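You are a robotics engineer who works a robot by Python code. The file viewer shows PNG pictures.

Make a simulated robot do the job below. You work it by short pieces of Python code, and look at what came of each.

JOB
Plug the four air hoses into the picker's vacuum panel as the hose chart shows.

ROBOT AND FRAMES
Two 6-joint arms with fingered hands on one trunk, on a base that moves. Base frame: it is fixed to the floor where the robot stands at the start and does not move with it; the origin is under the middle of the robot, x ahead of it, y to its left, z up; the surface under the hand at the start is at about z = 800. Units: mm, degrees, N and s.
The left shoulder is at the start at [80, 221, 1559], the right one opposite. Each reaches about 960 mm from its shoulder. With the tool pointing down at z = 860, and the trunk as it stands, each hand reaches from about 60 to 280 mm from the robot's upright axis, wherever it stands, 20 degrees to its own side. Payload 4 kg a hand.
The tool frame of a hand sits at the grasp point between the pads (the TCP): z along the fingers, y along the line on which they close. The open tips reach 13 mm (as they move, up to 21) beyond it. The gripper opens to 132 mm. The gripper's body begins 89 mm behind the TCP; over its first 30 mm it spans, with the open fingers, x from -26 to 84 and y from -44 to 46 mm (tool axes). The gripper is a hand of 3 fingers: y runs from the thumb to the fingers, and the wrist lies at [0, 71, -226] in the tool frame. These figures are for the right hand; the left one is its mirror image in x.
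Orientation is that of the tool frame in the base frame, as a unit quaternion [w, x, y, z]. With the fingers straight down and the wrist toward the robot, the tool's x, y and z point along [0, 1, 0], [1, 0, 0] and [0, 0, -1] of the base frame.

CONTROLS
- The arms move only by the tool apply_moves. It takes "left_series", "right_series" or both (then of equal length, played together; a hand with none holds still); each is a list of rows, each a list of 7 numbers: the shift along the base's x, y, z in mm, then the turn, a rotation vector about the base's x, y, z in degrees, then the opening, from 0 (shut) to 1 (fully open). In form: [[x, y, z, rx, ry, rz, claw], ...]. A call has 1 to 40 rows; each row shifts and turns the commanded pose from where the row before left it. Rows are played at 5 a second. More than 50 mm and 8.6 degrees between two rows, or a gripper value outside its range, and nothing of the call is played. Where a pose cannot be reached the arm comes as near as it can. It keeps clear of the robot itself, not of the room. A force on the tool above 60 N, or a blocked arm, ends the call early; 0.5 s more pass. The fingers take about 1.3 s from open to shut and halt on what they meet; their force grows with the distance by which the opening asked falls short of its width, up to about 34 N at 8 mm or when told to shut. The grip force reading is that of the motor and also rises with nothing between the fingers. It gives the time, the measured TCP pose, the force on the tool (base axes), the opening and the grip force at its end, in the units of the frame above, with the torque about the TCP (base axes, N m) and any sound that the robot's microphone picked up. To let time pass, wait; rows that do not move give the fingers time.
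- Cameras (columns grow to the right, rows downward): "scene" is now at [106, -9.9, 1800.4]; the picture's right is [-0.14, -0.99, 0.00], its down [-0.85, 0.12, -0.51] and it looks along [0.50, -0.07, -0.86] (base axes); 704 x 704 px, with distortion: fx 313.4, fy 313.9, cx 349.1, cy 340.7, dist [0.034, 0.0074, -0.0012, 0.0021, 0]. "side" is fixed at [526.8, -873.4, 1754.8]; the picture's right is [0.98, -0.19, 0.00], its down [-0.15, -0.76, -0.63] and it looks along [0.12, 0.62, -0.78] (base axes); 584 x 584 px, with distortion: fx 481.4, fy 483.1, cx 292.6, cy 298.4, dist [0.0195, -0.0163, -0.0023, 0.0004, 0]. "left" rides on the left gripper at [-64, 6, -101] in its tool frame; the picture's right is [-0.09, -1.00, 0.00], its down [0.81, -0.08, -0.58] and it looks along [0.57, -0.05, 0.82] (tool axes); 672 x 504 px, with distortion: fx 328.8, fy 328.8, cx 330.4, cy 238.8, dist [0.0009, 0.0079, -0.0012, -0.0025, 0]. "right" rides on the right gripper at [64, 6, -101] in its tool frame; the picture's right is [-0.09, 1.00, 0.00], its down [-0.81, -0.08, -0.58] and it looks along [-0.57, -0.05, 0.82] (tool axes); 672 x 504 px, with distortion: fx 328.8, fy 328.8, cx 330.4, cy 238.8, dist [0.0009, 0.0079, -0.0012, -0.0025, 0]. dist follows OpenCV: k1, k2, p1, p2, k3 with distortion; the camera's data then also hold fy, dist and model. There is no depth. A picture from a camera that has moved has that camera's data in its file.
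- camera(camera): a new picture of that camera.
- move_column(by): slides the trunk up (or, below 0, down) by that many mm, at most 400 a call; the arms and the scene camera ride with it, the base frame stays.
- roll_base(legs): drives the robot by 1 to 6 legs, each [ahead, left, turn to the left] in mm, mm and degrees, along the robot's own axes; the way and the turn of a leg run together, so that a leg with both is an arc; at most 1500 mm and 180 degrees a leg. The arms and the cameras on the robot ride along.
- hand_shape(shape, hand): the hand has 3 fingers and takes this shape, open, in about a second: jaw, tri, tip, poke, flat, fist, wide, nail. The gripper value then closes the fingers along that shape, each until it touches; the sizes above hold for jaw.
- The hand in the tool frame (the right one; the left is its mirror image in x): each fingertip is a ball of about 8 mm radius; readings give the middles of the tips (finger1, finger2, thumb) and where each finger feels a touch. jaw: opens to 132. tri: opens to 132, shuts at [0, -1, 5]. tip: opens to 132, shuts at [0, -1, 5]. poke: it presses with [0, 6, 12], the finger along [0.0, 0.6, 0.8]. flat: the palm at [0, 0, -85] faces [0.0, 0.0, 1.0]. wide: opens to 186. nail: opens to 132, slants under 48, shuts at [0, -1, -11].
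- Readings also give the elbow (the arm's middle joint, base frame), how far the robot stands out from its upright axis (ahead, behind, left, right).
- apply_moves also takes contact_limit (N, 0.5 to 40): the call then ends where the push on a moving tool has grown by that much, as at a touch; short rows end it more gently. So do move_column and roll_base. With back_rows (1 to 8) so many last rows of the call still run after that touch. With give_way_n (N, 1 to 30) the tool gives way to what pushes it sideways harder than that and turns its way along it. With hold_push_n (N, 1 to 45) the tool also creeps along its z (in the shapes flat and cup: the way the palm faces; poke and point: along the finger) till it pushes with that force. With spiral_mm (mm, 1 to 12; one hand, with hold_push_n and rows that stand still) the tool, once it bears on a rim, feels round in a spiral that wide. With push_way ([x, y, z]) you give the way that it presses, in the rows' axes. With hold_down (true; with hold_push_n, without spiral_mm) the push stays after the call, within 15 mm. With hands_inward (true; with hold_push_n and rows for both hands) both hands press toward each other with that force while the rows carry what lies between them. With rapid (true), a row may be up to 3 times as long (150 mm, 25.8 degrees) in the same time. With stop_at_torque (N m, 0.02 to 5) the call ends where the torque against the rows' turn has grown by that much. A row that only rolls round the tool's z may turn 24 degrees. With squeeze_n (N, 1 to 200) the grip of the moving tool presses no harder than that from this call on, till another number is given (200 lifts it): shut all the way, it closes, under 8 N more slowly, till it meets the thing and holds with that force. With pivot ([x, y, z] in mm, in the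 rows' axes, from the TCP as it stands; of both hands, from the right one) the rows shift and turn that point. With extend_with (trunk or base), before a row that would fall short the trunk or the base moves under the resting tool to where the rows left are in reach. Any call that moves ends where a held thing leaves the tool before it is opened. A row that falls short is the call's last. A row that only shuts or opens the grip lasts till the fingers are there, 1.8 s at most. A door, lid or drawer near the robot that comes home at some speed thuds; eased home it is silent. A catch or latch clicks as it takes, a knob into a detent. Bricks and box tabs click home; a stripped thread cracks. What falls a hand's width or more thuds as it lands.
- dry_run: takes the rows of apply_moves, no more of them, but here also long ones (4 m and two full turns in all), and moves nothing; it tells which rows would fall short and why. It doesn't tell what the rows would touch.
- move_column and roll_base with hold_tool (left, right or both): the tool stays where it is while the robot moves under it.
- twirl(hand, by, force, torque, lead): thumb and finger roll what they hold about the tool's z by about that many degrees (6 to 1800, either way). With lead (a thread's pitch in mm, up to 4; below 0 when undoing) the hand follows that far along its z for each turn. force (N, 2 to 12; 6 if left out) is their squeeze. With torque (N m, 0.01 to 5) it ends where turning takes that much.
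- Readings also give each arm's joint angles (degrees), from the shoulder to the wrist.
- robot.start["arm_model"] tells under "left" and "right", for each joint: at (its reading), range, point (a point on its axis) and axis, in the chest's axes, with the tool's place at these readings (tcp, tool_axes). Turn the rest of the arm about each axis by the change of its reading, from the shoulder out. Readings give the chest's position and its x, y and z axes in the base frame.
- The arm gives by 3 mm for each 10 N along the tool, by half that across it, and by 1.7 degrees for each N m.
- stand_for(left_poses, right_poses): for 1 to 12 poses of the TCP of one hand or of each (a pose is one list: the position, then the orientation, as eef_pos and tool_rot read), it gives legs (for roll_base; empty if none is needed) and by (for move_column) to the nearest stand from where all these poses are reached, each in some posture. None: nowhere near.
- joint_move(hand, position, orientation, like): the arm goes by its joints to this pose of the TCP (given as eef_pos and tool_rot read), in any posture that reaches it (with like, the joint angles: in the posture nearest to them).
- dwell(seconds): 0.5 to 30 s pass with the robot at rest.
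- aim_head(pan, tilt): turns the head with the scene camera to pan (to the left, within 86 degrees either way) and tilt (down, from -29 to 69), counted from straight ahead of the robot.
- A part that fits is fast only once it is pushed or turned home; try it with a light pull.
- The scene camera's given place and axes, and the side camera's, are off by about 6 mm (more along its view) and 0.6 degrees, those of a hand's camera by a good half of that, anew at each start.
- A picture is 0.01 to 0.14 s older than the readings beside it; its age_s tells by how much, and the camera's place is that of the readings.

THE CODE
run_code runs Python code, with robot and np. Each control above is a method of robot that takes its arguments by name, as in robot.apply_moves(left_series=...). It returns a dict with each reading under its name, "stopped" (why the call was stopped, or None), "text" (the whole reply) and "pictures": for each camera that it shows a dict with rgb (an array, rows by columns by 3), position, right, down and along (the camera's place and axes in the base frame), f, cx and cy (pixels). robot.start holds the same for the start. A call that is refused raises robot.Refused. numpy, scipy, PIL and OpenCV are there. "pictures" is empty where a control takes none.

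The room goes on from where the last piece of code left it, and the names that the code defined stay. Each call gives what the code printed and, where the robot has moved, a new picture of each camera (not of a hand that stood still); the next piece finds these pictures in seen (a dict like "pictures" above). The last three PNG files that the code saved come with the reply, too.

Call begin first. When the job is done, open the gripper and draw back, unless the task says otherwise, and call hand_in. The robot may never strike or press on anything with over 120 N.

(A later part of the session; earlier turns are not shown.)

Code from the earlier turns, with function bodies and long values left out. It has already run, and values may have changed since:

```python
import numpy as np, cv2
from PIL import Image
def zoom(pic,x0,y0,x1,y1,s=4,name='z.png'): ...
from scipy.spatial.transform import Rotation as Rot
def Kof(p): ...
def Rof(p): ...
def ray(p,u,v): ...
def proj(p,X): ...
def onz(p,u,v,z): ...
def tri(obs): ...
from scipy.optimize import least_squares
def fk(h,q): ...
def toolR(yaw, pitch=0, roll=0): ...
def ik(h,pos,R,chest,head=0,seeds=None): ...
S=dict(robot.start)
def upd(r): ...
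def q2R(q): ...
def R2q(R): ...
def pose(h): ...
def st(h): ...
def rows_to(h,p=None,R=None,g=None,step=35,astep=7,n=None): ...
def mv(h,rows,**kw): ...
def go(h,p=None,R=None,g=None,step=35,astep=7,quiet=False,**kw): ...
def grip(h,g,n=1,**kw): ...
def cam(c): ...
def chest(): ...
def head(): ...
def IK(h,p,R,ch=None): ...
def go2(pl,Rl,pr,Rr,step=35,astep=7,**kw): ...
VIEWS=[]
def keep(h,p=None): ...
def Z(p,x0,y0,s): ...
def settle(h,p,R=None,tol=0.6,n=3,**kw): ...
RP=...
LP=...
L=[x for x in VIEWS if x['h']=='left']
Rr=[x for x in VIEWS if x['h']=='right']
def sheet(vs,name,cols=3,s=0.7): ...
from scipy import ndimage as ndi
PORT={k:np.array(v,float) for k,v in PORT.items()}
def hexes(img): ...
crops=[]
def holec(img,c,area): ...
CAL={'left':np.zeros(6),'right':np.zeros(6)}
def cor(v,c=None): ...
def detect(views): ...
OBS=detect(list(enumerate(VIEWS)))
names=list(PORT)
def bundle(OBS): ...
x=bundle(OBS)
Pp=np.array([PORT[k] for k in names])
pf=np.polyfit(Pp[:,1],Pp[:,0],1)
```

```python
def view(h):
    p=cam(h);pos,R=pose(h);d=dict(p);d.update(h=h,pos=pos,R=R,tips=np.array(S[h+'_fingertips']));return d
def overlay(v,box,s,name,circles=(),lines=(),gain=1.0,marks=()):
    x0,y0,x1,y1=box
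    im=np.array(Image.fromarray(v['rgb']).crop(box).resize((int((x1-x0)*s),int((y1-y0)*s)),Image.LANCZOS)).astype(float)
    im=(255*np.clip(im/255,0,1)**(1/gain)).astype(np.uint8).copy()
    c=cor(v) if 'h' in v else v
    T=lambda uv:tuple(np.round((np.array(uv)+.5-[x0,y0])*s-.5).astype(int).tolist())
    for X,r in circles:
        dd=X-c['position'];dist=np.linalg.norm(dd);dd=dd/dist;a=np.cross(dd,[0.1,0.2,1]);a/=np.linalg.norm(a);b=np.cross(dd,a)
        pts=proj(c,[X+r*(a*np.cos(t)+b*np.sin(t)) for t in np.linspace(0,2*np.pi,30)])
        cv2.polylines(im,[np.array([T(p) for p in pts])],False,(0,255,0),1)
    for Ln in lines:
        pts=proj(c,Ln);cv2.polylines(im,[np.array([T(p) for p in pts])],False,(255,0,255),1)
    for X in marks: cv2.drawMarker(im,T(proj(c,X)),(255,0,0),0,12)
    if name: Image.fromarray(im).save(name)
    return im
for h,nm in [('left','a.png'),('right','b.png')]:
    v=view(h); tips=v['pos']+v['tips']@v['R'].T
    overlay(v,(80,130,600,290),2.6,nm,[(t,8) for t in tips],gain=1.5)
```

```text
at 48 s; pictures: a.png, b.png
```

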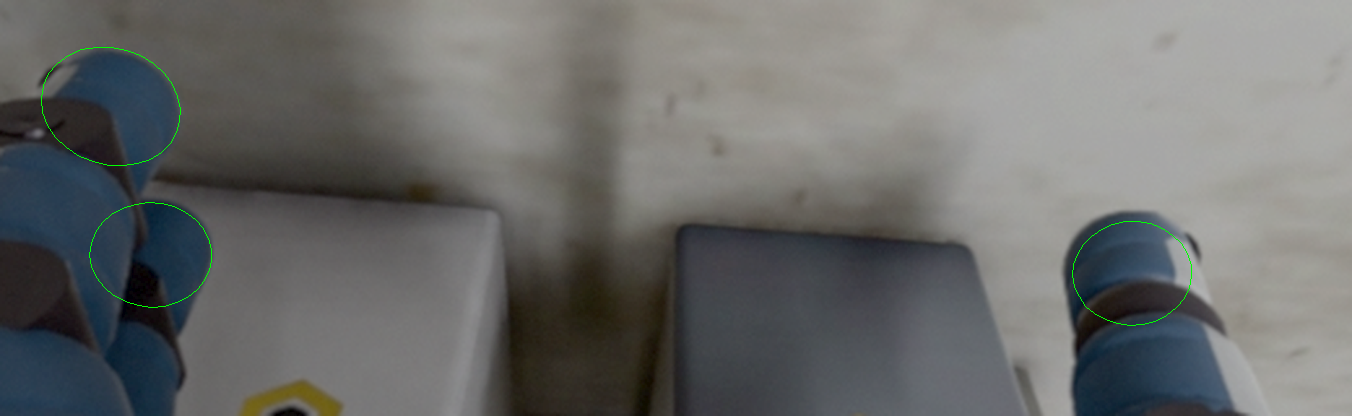

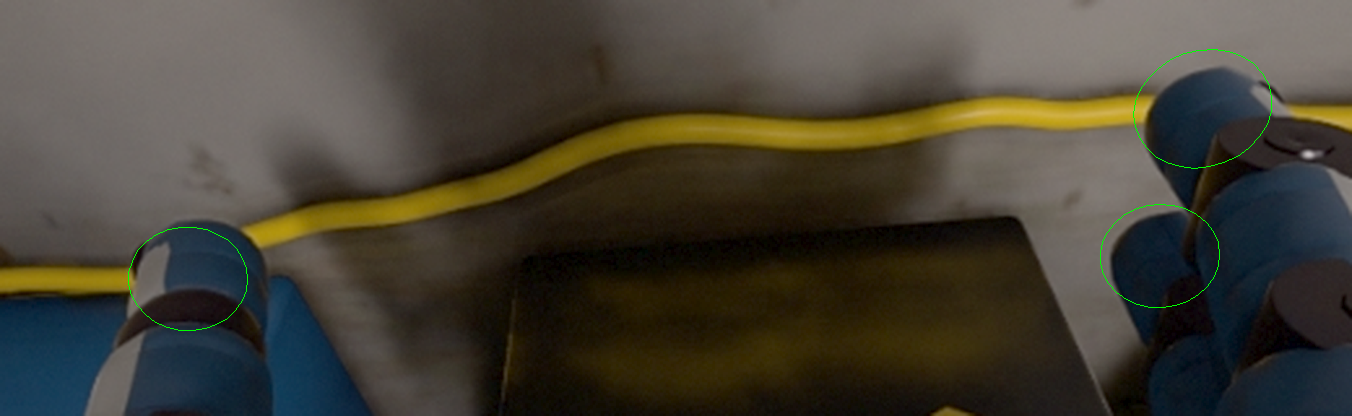

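```python
VT={h:view(h) for h in ['left','right']}
tipsT={'right':np.array([[12,74.2,5],[-12,74.2,5],[0,-75,3.7]]),'left':np.array([[-12,74.2,5],[12,74.2,5],[0,-75,3.7]])}
edges={'left':[(50,180,+1),(202,212,+1),(211,1064,-1)],'right':[(68,1146,-1),(212,1111,-1),(221,268,+1)]}
CAMT={}
for h,sg in [('right',1),('left',-1)]:
    vs=[v for v in VIEWS if v['h']==h]
    CAMT[h]=(np.mean([v['R'].T@(v['position']-v['pos']) for v in vs],0),np.mean([v['R'].T@Rof(v) for v in vs],0))
    print(h,CAMT[h][0],np.std([v['R'].T@(v['position']-v['pos']) for v in vs],0))
def toolcam(h,c=None):
    p,Rm=CAMT[h]; d={k:VT[h][k] for k in ['f','fy','cx','cy','dist','h']}; d.update(position=p,right=Rm[:,0],down=Rm[:,1],along=Rm[:,2]); return cor(d,c)
def tipres(h,c,rf,rt):
    cm=toolcam(h,c);r=[]
    for X,rad,(top,side,sg) in zip(tipsT[h],[rf,rf,rt],edges[h]):
        dd=X-cm['position'];dd=dd/np.linalg.norm(dd);a=np.cross(dd,[0.1,1,0.2]);a/=np.linalg.norm(a);b=np.cross(dd,a)
        t=np.linspace(0,2*np.pi,90)[:,None];pts=proj(cm,X+rad*(a*np.cos(t)+b*np.sin(t)))
        r+= [pts[:,1].min()-(130+top/2.6-.5),(pts[:,0].max() if sg>0 else pts[:,0].min())-(80+side/2.6-.5)]
    return np.array(r)
def bundle2(OBS):
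    vi=sorted({o[0] for o in OBS})
    def f(x):
        cal={'left':x[:6],'right':x[6:12]};Pp=x[12:36].reshape(8,3);dv=x[38:].reshape(-1,6)
        cv={i:cor(VIEWS[i],cal[VIEWS[i]['h']]+dv[j]) for j,i in enumerate(vi)}
        r=[(proj(cv[i],Pp[names.index(k)])-u)/0.25 for i,k,u in OBS]
        return np.r_[np.concatenate(r),x[:12]/np.tile([3,3,4,.3,.3,.3],2),(dv/np.array([.4,.4,.4,.07,.07,.07])).ravel(),tipres('left',x[:6],*x[36:38])/1.5,tipres('right',x[6:12],*x[36:38])/1.5,(x[36]-8)/.3,(Pp[:,2]-Pp[:,2].mean())/1.0]
    x0=np.r_[CAL['left'],CAL['right'],np.concatenate([PORT[k] for k in names]),8,9,np.zeros(6*len(vi))]
    r=least_squares(f,x0,loss='soft_l1',f_scale=2)
    cov=np.sqrt(np.diag(np.linalg.inv(r.jac.T@r.jac)))
    print('rms px',np.sqrt(np.mean(r.fun[:2*len(OBS)]**2))*.25,'dv',r.x[38:].reshape(-1,6).std(0),r.x[36:38],r.fun[-21:-9]*1.5)
    print(r.x[:6],r.x[6:12],'sd',cov[:12])
    for j,k in enumerate(names): print(k,r.x[12+3*j:15+3*j],cov[12+3*j:15+3*j])
    return r.x
x=bundle2(OBS)
CAL['left'],CAL['right']=x[:6],x[6:12]
for j,k in enumerate(names): PORT[k]=x[12+3*j:15+3*j]
Pp=np.array([PORT[k] for k in names]);pf=np.polyfit(Pp[:,1],Pp[:,0],1);print(pf,np.degrees(np.arctan(pf[0])),Pp[:,0]-np.polyval(pf,Pp[:,1]))
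A=Z(cor(VIEWS[5]),320,160,10);B=Z(cor(VIEWS[3]),320,120,10)
print(tri([A(1068,258),B(962,515)]),tri([A(158,360),B(168,605)]))
```

```text
right [  63.85    6.78 -101.14] [0.71 0.68 0.68]
left [ -64.68    5.82 -101.31] [0.73 0.8  0.89]
rms px 0.09503509106334278 dv [0.29 0.4  0.28 0.04 0.04 0.01] [7.78 8.82] [-0.77 -0.19 -0.27  0.64 -0.16 -1.2  -1.16  0.06  1.13 -0.29  0.75 -0.6 ]
[ 1.02  0.92 -5.27 -0.05  0.08 -0.07] [-6.5  -1.08 -6.21  0.16  0.18  0.02] sd [0.49 0.53 0.69 0.12 0.11 0.1  0.62 0.61 0.7  0.15 0.14 0.12]
OUT [806.91 260.67 875.78] [0.7  0.57 0.8 ]
IN [818.97 136.24 875.76] [0.58 0.44 0.7 ]
A [825.19  71.61 875.8 ] [0.62 0.41 0.69]
B [831.42   6.99 875.87] [0.7  0.43 0.7 ]
AIR [ 845.08 -128.56  875.74] [0.64 0.46 0.74]
eVAC [ 852.19 -195.77  875.3 ] [0.64 0.48 0.69]
BLOW [ 866.03 -332.06  874.86] [0.57 0.5  0.71]
dVAC [ 872.29 -399.9   874.93] [0.65 0.54 0.76]
[ -0.1  832.52] -5.694205847221547 [ 0.38  0.04 -0.19 -0.41 -0.26  0.15  0.4  -0.11]
(array([583.91, -53.07, 813.48]), array([0.09, 0.09])) (array([588.04, -97.17, 815.6 ]), array([0.18, 0.18]))
at 48 s; pictures: none, as the robot has not moved
```

```python
TZ=800.
def topmap(vs,xr=(380,1000),yr=(-720,460),z=804,s=1.2,name=None,grid=100):
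    xs=np.arange(xr[1],xr[0],-1/s);ys=np.arange(yr[1],yr[0],-1/s)
    YY,XX=np.meshgrid(ys,xs);Pw=np.stack([XX.ravel(),YY.ravel(),np.full(XX.size,z)],1)
    out=[]
    for v in vs:
        c=cor(v) if 'h' in v else v
        Xc=(Pw-c['position'])@Rof(c);xn=Xc[:,0]/Xc[:,2];yn=Xc[:,1]/Xc[:,2];k1,k2,p1,p2,_=c['dist'];r2=xn**2+yn**2;f=1+k1*r2+k2*r2**2
        u=(xn*f+2*p1*xn*yn+p2*(r2+2*xn**2))*c['f']+c['cx'];w=(yn*f+p1*(r2+2*yn**2)+2*p2*xn*yn)*c['fy']+c['cy']
        u[Xc[:,2]<10]=-99
        im=cv2.remap(v['rgb'],u.reshape(XX.shape).astype(np.float32),w.reshape(XX.shape).astype(np.float32),cv2.INTER_CUBIC)
        im=(255*(im/255.)**0.75).astype(np.uint8)
        ov=im.copy()
        for gx in range(int(np.ceil(xr[0]/grid))*grid,int(xr[1])+1,grid):
            r=int(round((xr[1]-gx)*s));cv2.line(ov,(0,r),(im.shape[1],r),(0,255,255),1);cv2.putText(im,str(gx),(2,r-2),0,.45,(0,255,0));cv2.putText(ov,str(gx),(2,r-2),0,.45,(0,255,0))
        for gy in range(int(np.ceil(yr[0]/grid))*grid,int(yr[1])+1,grid):
            cc=int(round((yr[1]-gy)*s));cv2.line(ov,(cc,0),(cc,im.shape[0]),(0,255,255),1);cv2.putText(im,str(gy),(cc+2,12),0,.45,(0,255,0));cv2.putText(ov,str(gy),(cc+2,12),0,.45,(0,255,0))
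        out.append(cv2.addWeighted(im,.75,ov,.25,0))
    im=np.vstack(out)
    if name: Image.fromarray(im).save(name)
    return im
topmap([VIEWS[7],VIEWS[19],VIEWS[6]],(740,940),(-620,120),s=1.9,name='a.png',grid=50);
```

```text
at 48 s; pictures: a.png
```

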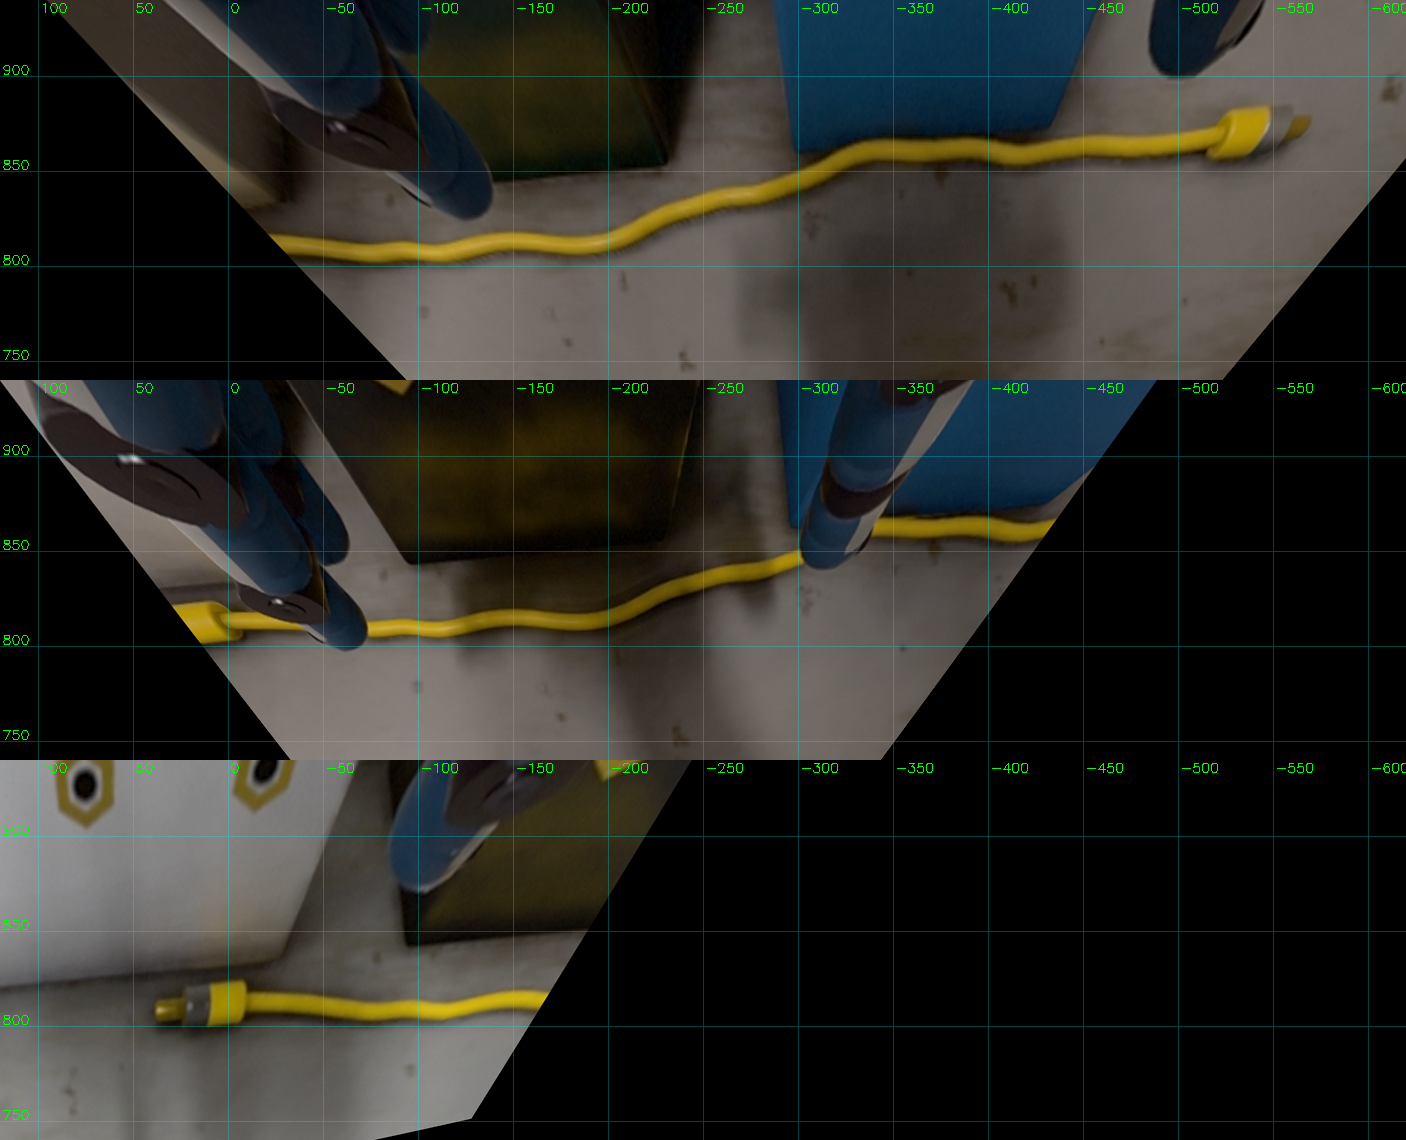

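```python
go2([680,200,930],toolR(5,20),[740,-300,860],toolR(185,0))
grip('right',0.2)
upd(robot.move_column(by=-50,hold_tool='both')); print(S['chest position'])
go('right',[740,-300,830],toolR(185,0))
r=mv('right',[[0,0,-2,0,0,0,0.2]]*10,contact_limit=3); st('right'); 
r=upd(robot.dwell(seconds=0.6)); st('right'); print(r['text'])
go('right',[740,-300,850])
```

```text
left pos [680.6 200.7 929. ] yaw 4.8 z [ 0.34  0.03 -0.94] F [0.0, 0.1, -0.3] T [0.02, -0.03, -0.01] w 131.9 ff 0.1 q [7.2, -3.4, 0.0, 111.1, -39.4, -86.4, -90.5] stop None
right pos [ 738.  -302.   858.6] yaw -175.0 z [-0.    0.01 -1.  ] F [-0.3, 0.8, -0.5] T [0.0, 0.02, 0.02] w 131.7 ff 0.2 q [-15.5, 16.7, 0.0, 77.0, -39.6, -99.8, -83.9] stop None
[182.1, -146.3, 1401.9]
right pos [ 740.4 -301.   828.3] yaw -175.1 z [ 0.  0. -1.] F [-0.8, 0.4, -0.8] T [0.02, 0.01, 0.0] w 27.1 ff 0.1 q [-15.8, 17.0, 0.0, 79.6, -40.1, -102.1, -85.5] stop None
right pos [ 741.  -299.1  813.4] yaw -175.1 z [ 0.  0. -1.] F [0.2, 0.0, 0.8] T [0.01, 0.0, 0.0] w 26.9 ff 0.0 q [-15.8, 17.0, 0.0, 77.2, -39.9, -100.2, -83.9] stop stopped in row 10 (right hand): the force on the tool changed by as much as was asked; the commanded pose now lies on the row's line, as far along as the tool got
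right pos [ 741.4 -298.9  813.4] yaw -175.1 z [ 0.  0. -1.] F [-0.1, -0.5, 0.9] T [-0.02, 0.02, -0.02] w 27.3 ff 0.0 q [-15.7, 17.1, 0.0, 77.0, -39.9, -100.1, -83.8] stop None
t: 57.2
left_eef_pos: [679.2, 200.4, 929.9]
left_tool_rot: [-0.009, 0.984, 0.041, 0.173]
left_contact_force: [-0.2, 0.4, -0.7]
left_mean force: [-0.28, 0.02, -0.13]
left_torque: [-0.05, 0.02, 0.01]
left_grip_width: 131.9
left_finger_force: 0.2
left_shape: jaw
left_fingertips: [[-12.2, 74.3, 5.1], [11.8, 74.5, 4.6], [0.2, -75.3, 3.1]]
left_joint angles: [7.2, -1.4, 0.0, 117.4, -39.3, -92.8, -95.8]
left_elbow: [286.8, 76.5, 1023.8]
right_eef_pos: [741.4, -298.9, 813.4]
right_tool_rot: [0.002, -0.043, 0.999, 0.0]
right_contact_force: [-0.1, -0.5, 0.9]
right_mean force: [-0.15, -0.11, 0.52]
right_torque: [-0.02, 0.02, -0.02]
right_grip_width: 27.3
right_finger_force: 0.0
right_shape: jaw
right_fingertips: [[11.5, 21.3, 5.4], [-12.3, 21.0, 4.5], [0.0, -22.5, 4.3]]
right_touch: [-, -, [2.3, -24.0, 13.9]]
right_joint angles: [-15.7, 17.1, 0.0, 77.0, -39.9, -100.1, -83.8]
right_elbow: [401.0, -326.0, 1054.4]
trunk travel left (down, up): [-654.0, 186.0]
robot x, y, heading: [178.9, -145.7, 0.3]
stands out: [603.0, 290.0, 431.0, 309.0]
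chest position: [181.8, -146.3, 1402.0]
chest axes: [[1.0, 0.0077, -0.0021], [-0.0077, 1.0, -0.0004], [0.0021, 0.0004, 1.0]]
head pan, tilt: [-8.1, 59.4]
right pos [ 740.6 -301.4  848.9] yaw -175.1 z [ 0.  0. -1.] F [-0.4, 0.4, -0.1] T [0.01, 0.01, 0.01] w 27.0 ff 0.0 q [-15.6, 17.0, 0.0, 83.0, -40.7, -104.5, -87.8] stop None
at 58 s; pictures: scene, right, left, side
```

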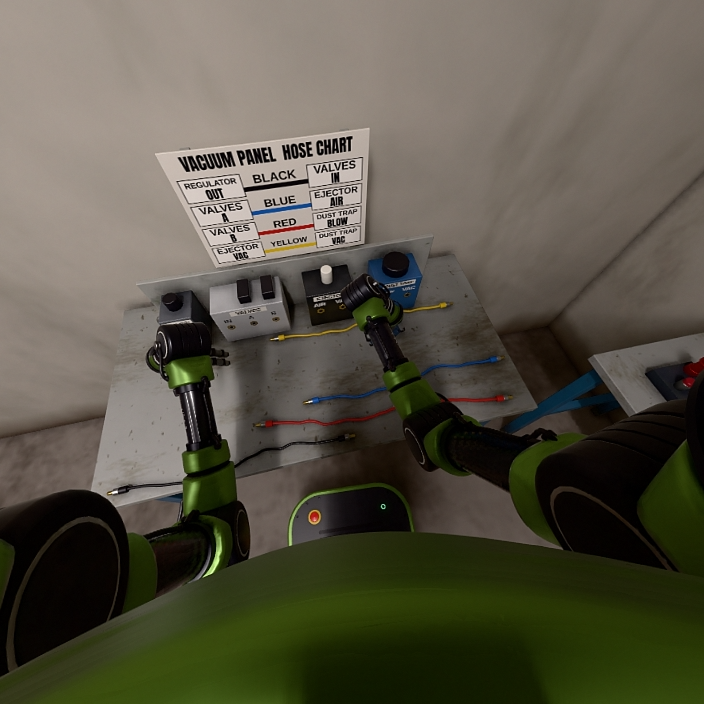

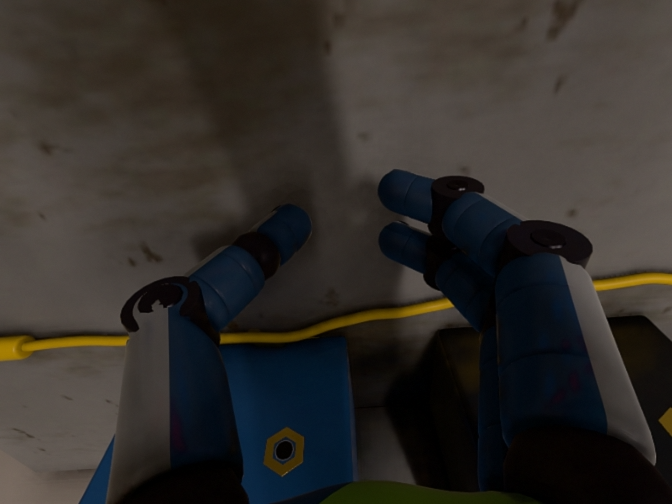

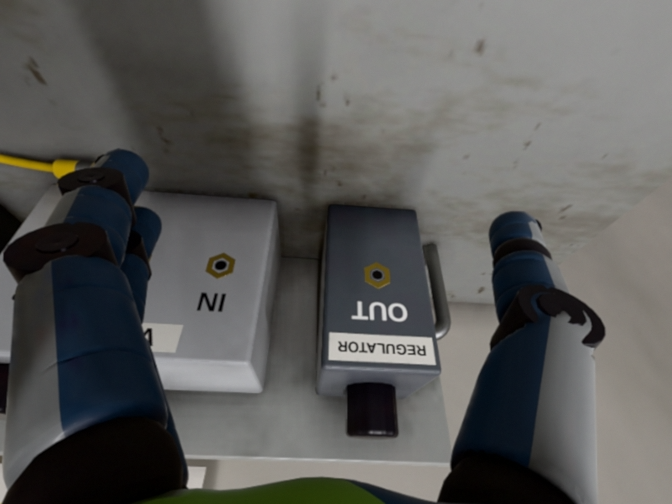

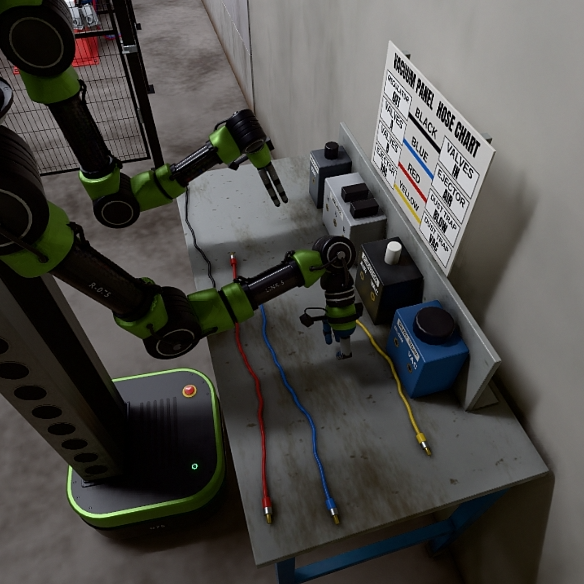

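```python
Rs=toolR(176,-15)
print(IK('right',[896,-510,817.5],Rs))
go('right',[780,-510,850],Rs,g=0.27)
go('right',[896,-510,845],Rs,contact_limit=6)
upd(robot.dwell(seconds=0.5))
v=view('right')
```

```text
[array([  7.,  37.,  43., -42., -70., -76.]), array([  7.,  37.,  43., 138.,  70., 104.])]
right pos [ 777.9 -509.4  851.7] yaw 176.0 z [ 0.26 -0.02 -0.97] F [-0.2, -0.1, -0.1] T [0.02, 0.02, 0.03] w 36.4 ff 0.1 q [8.6, 13.3, 0.0, 87.3, -39.1, -84.0, -90.4] stop None
right pos [ 898.  -510.6  844.6] yaw 176.1 z [ 0.26 -0.02 -0.97] F [-0.6, -0.4, -0.9] T [-0.03, -0.02, 0.04] w 36.4 ff 0.0 q [7.1, 34.8, 0.0, 53.1, -41.1, -75.2, -80.9] stop None
at 66 s; pictures: scene, right, side
```

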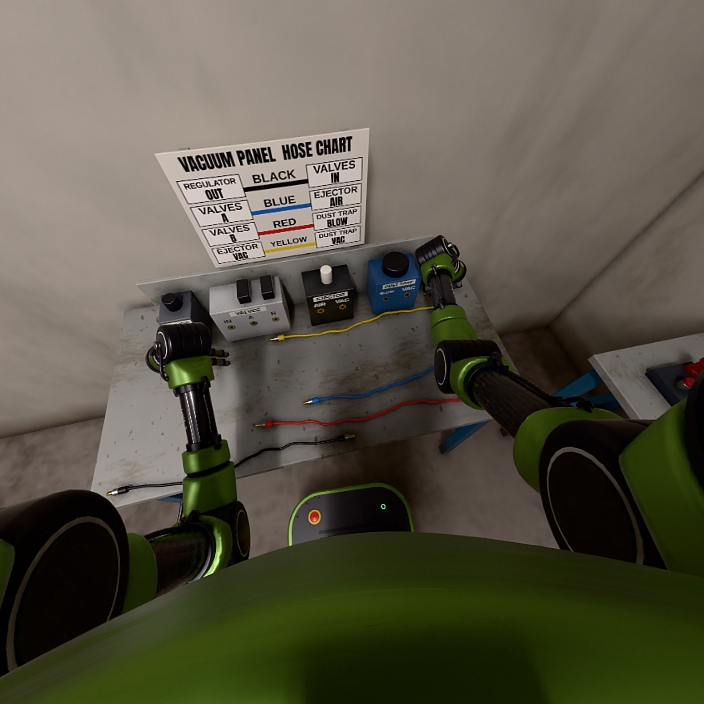

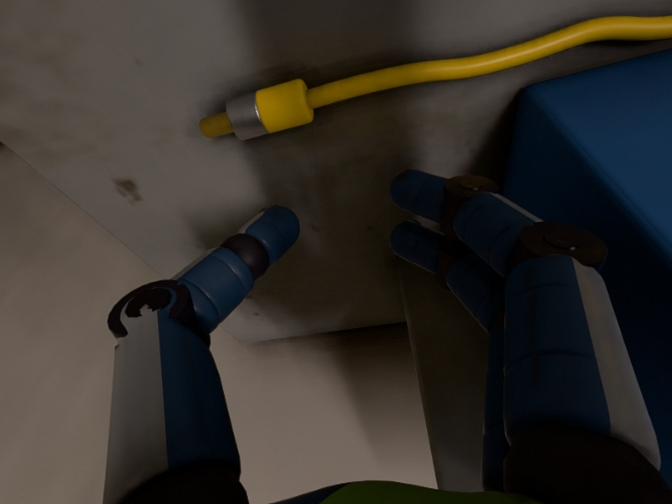

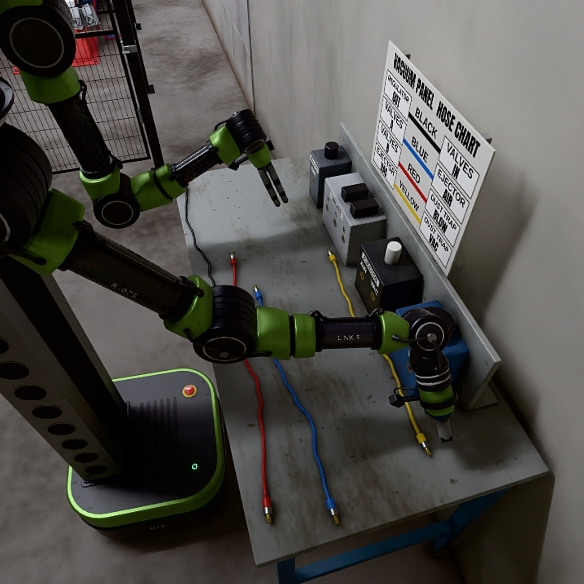

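```python
c=cor(v);print(onz(c,200,128,808),onz(c,308,100,808))
go('right',[898,-510,818],Rs,step=5,contact_limit=4)
settle('right',[898,-510,817.5],Rs,contact_limit=4)
go('right',[765,-518,817.8],Rs,step=10,contact_limit=8)
go('right',[775,-518,817.8],Rs,step=10,quiet=True)
go('right',[775,-518,860],Rs)
```

```text
[ 868.23 -563.38  808.  ] [ 863.99 -518.32  808.  ]
right pos [ 895.  -511.9  818. ] yaw 175.9 z [ 0.26 -0.01 -0.97] F [-0.1, -0.1, -0.8] T [0.04, 0.0, 0.01] w 36.4 ff 0.1 q [7.4, 35.4, 0.0, 47.4, -41.7, -71.1, -77.5] stop None
right pos [ 897.6 -510.1  817.6] yaw 175.9 z [ 0.26 -0.01 -0.97] F [0.0, 0.4, 0.3] T [0.01, -0.01, 0.04] w 36.5 ff 0.1 q [7.2, 35.8, 0.0, 46.8, -41.8, -71.0, -77.1] stop None
right pos [ 762.9 -516.9  818. ] yaw 176.0 z [ 0.26 -0.03 -0.97] F [-0.3, 0.3, 0.3] T [0.01, -0.01, -0.02] w 36.9 ff 0.1 q [9.8, 10.9, 0.0, 84.8, -39.5, -79.3, -88.0] stop None
right pos [ 777.4 -517.   858.9] yaw 176.0 z [ 0.26 -0.02 -0.97] F [0.4, -0.1, 0.1] T [0.01, -0.02, 0.0] w 36.2 ff 0.1 q [9.8, 13.5, 0.0, 88.1, -38.9, -84.0, -91.9] stop None
at 78 s; pictures: scene, right, side
```

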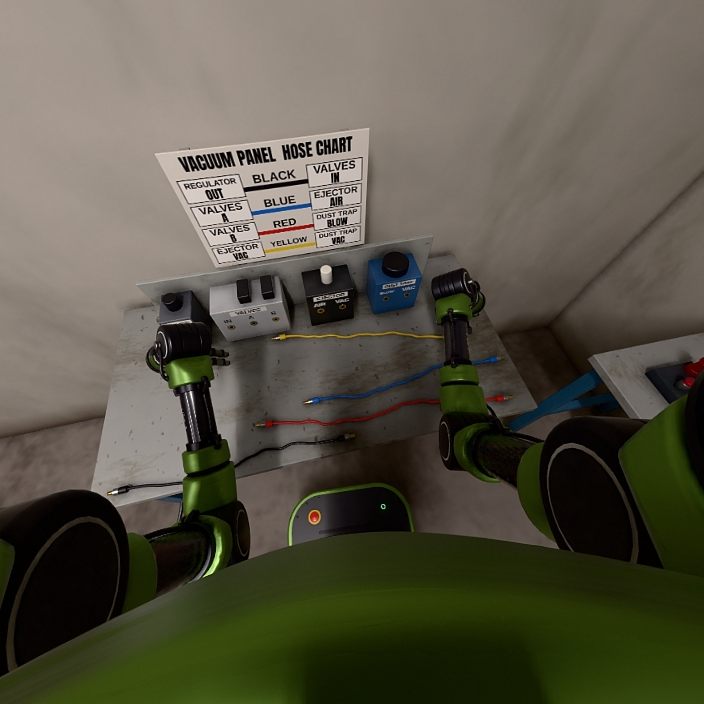

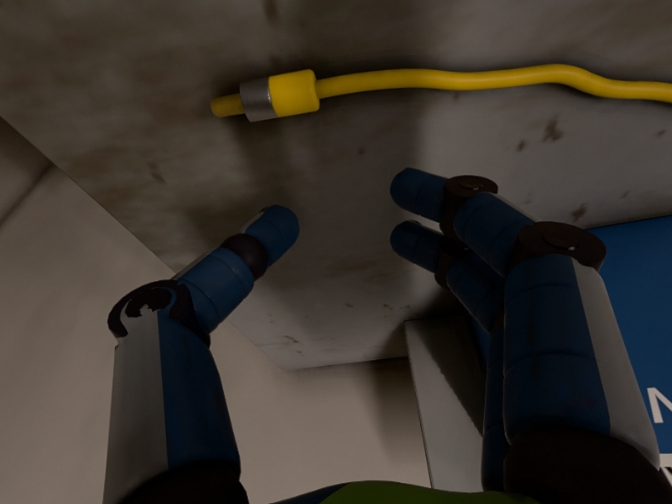

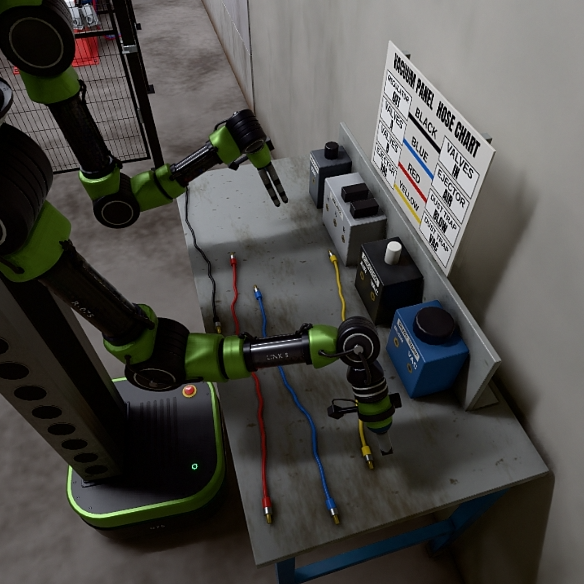

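```python
go('left',[700,40,900],toolR(5,25),g=1.0);upd(robot.dwell(seconds=0.5))
vl=view('left');vr=view('right')
topmap([seen['scene'],vl,vr],(680,900),(-620,120),s=1.9,name='a.png',grid=50);
```

```text
left pos [699.3  35.6 902.5] yaw 4.8 z [ 0.42  0.04 -0.91] F [0.1, 0.0, -0.3] T [-0.02, 0.02, -0.01] w 131.9 ff 0.0 q [-19.0, -0.5, 0.0, 110.5, -47.2, -101.4, -70.7] stop None
at 80 s; pictures: scene, left, side, a.png
```

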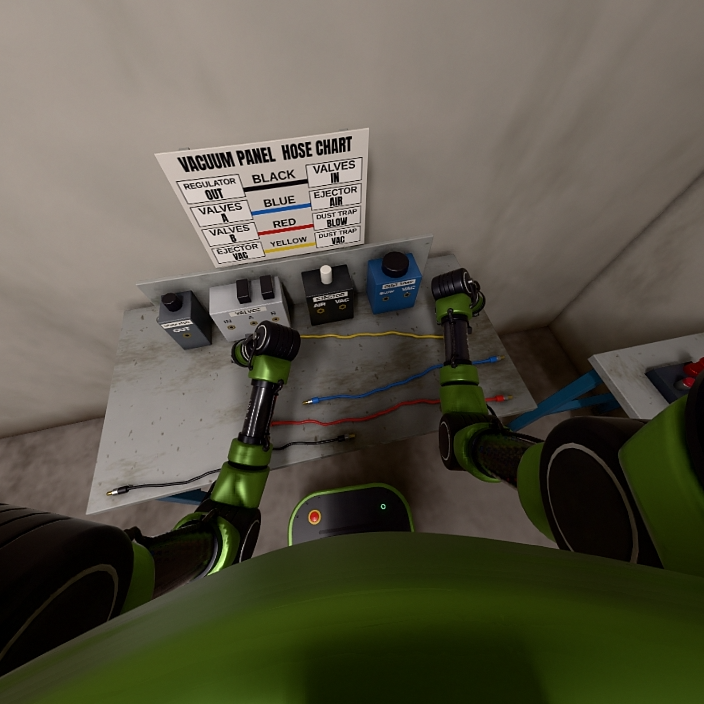

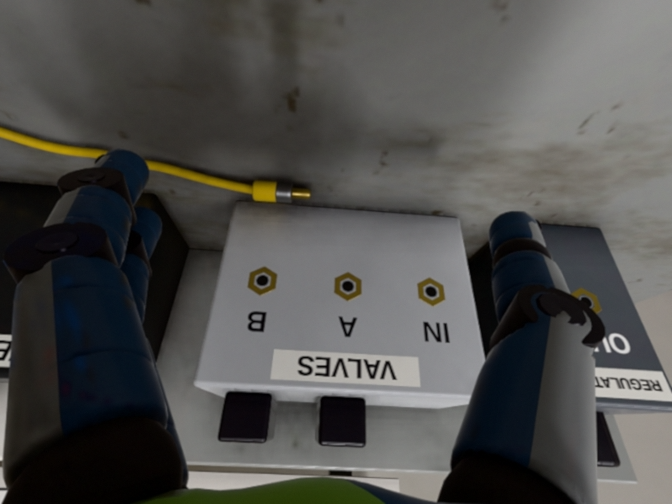

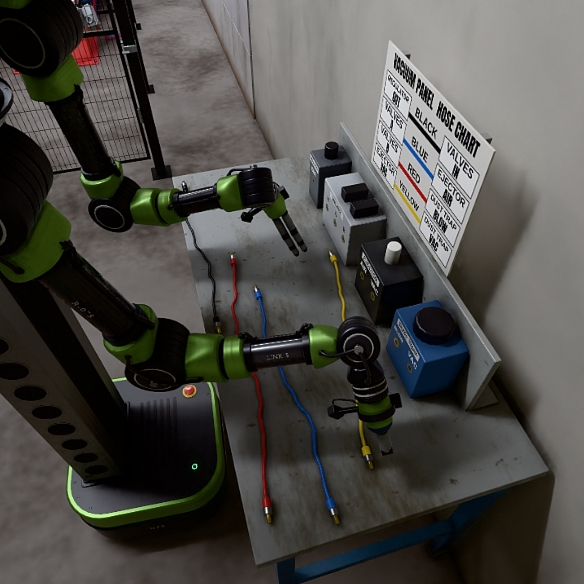

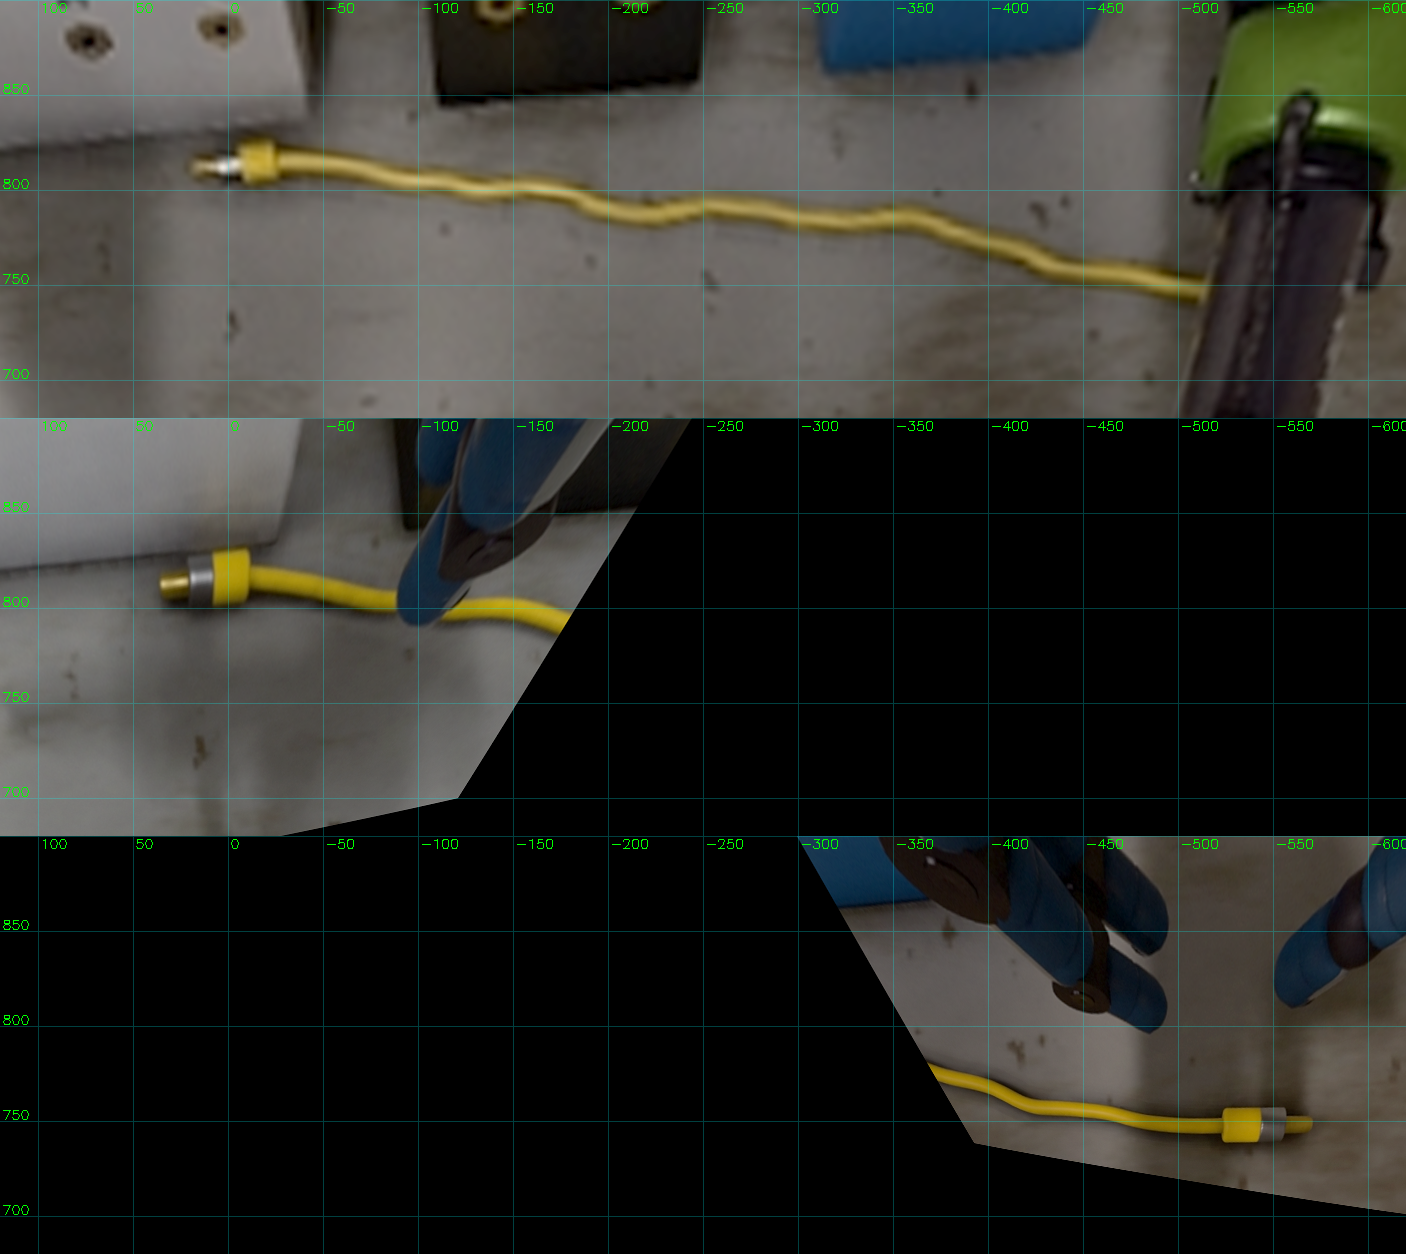

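```python
Rs=toolR(176,-35)
f1=np.array([12,74.2,5.]);f2=np.array([-12,74.2,5.]);th=np.array([0,-75,3.7])
p=np.array([828,-60,809.5])-Rs@f1
print(p,p+Rs@f2,p+Rs@th,IK('right',p,Rs))
go2([660,230,930],toolR(5,25),[740,-400,880],Rs)
go('right',[760,p[1],870],Rs,g=1.0)
go('right',p+[0,0,25],Rs,contact_limit=5)
upd(robot.dwell(seconds=0.5));st('right')
```

```text
[ 829.77 -134.5   820.48] [847.61 -61.37 823.27] [ 826.65 -209.47  817.45] [array([-35.,  28.,  53., -51., -89., -33.]), array([-35.,  28.,  53., 129.,  89., 147.])]
left pos [659.6 234.8 926.7] yaw 4.9 z [ 0.42  0.03 -0.91] F [-0.3, -0.3, -0.2] T [-0.01, 0.0, -0.01] w 131.9 ff 0.1 q [14.4, -6.7, 0.0, 121.2, -35.3, -84.1, -96.8] stop None
right pos [ 740.5 -399.1  878.7] yaw 176.0 z [ 0.57 -0.04 -0.82] F [0.5, 0.8, -0.2] T [-0.04, 0.02, -0.01] w 36.1 ff 0.0 q [-7.1, -3.8, 0.0, 106.8, -46.5, -81.0, -67.0] stop None
right pos [ 759.5 -135.6  871.4] yaw 175.9 z [ 0.58 -0.04 -0.82] F [0.8, 0.7, 0.0] T [-0.01, 0.02, 0.02] w 130.2 ff 0.0 q [-39.4, 15.9, 0.0, 81.4, -51.8, -101.8, -42.0] stop None
right pos [ 830.5 -134.5  844.8] yaw 176.0 z [ 0.57 -0.04 -0.82] F [0.0, 0.2, -0.3] T [-0.01, 0.01, 0.0] w 130.2 ff 0.1 q [-34.7, 26.4, 0.0, 61.3, -51.1, -92.3, -37.7] stop None
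right pos [ 830.6 -134.9  845. ] yaw 176.1 z [ 0.57 -0.04 -0.82] F [1.2, -0.2, 0.0] T [-0.03, 0.01, 0.02] w 130.2 ff 0.0 q [-34.6, 26.4, 0.0, 61.4, -51.1, -92.3, -37.7] stop None
at 89 s; pictures: scene, right, left, side
```

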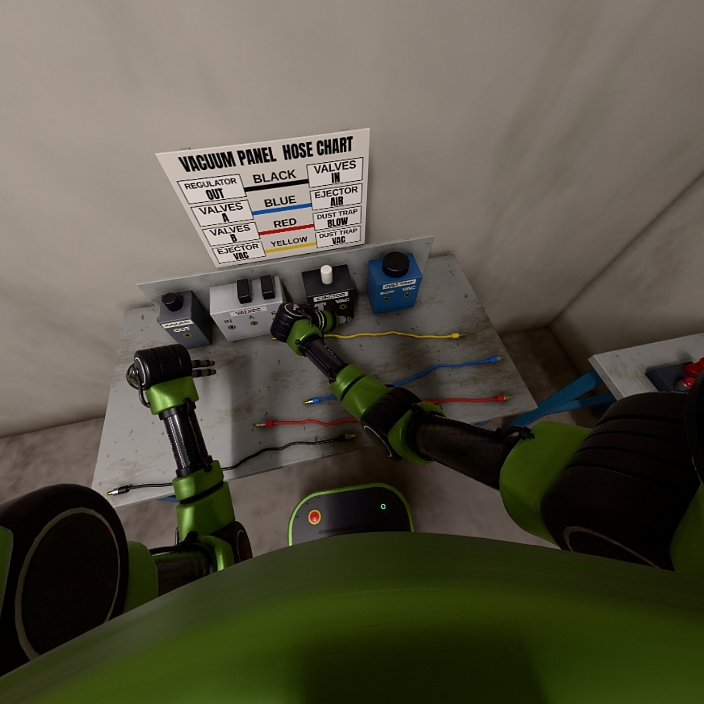

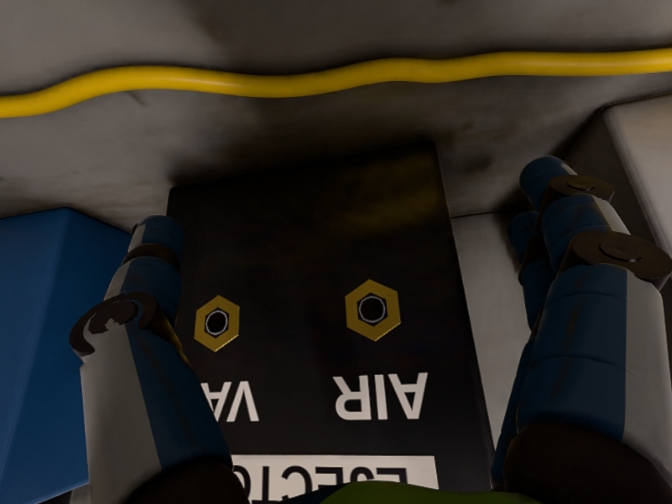

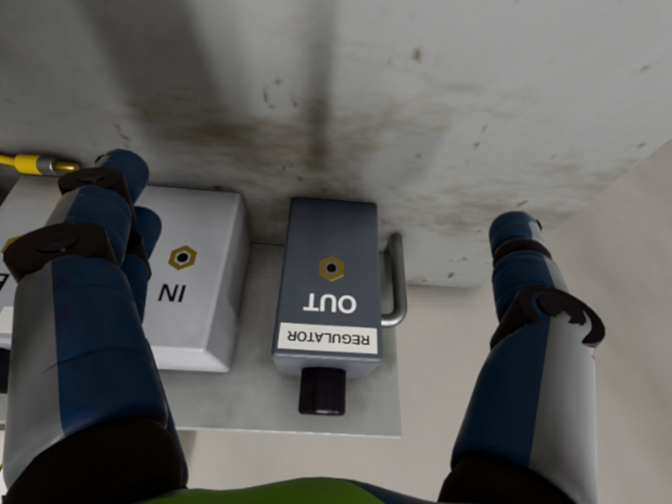

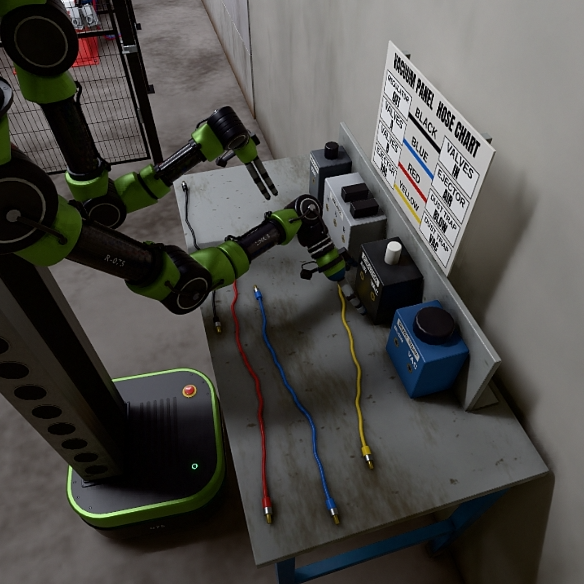

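```python
go('right',p,Rs,step=5,contact_limit=4)
settle('right',p,Rs,contact_limit=4)
go('right',p+[-112,0,0],Rs,step=10,contact_limit=8)
go('right',p+[-105,-5,3],Rs,quiet=True)
go('right',p+[-105,-10,60],Rs,quiet=True)
go('right',[740,-400,880],toolR(176,-20))
```

```text
right pos [ 826.7 -134.4  821.1] yaw 176.1 z [ 0.56 -0.04 -0.82] F [0.3, 0.3, -0.7] T [-0.01, -0.03, 0.03] w 130.2 ff 0.0 q [-34.8, 27.2, 0.0, 56.2, -50.7, -89.9, -34.6] stop None
right pos [ 829.8 -134.1  820.4] yaw 176.5 z [ 0.58 -0.04 -0.82] F [0.2, 0.4, -0.2] T [0.02, 0.01, 0.04] w 130.2 ff 0.0 q [-34.8, 27.2, 0.0, 55.7, -51.3, -89.0, -34.1] stop None
right pos [ 718.6 -134.7  820.3] yaw 176.0 z [ 0.57 -0.04 -0.82] F [0.8, 1.3, 0.8] T [0.05, 0.04, -0.03] w 130.8 ff 0.1 q [-42.8, 11.5, 0.0, 78.8, -50.6, -100.1, -34.4] stop None
right pos [ 741.3 -399.1  877.3] yaw 176.0 z [ 0.35 -0.02 -0.94] F [-0.2, -0.8, -0.1] T [-0.01, 0.0, 0.0] w 130.5 ff 0.0 q [-5.7, 4.7, 0.0, 101.7, -42.9, -93.4, -80.1] stop None
at 103 s; pictures: scene, right, side
```

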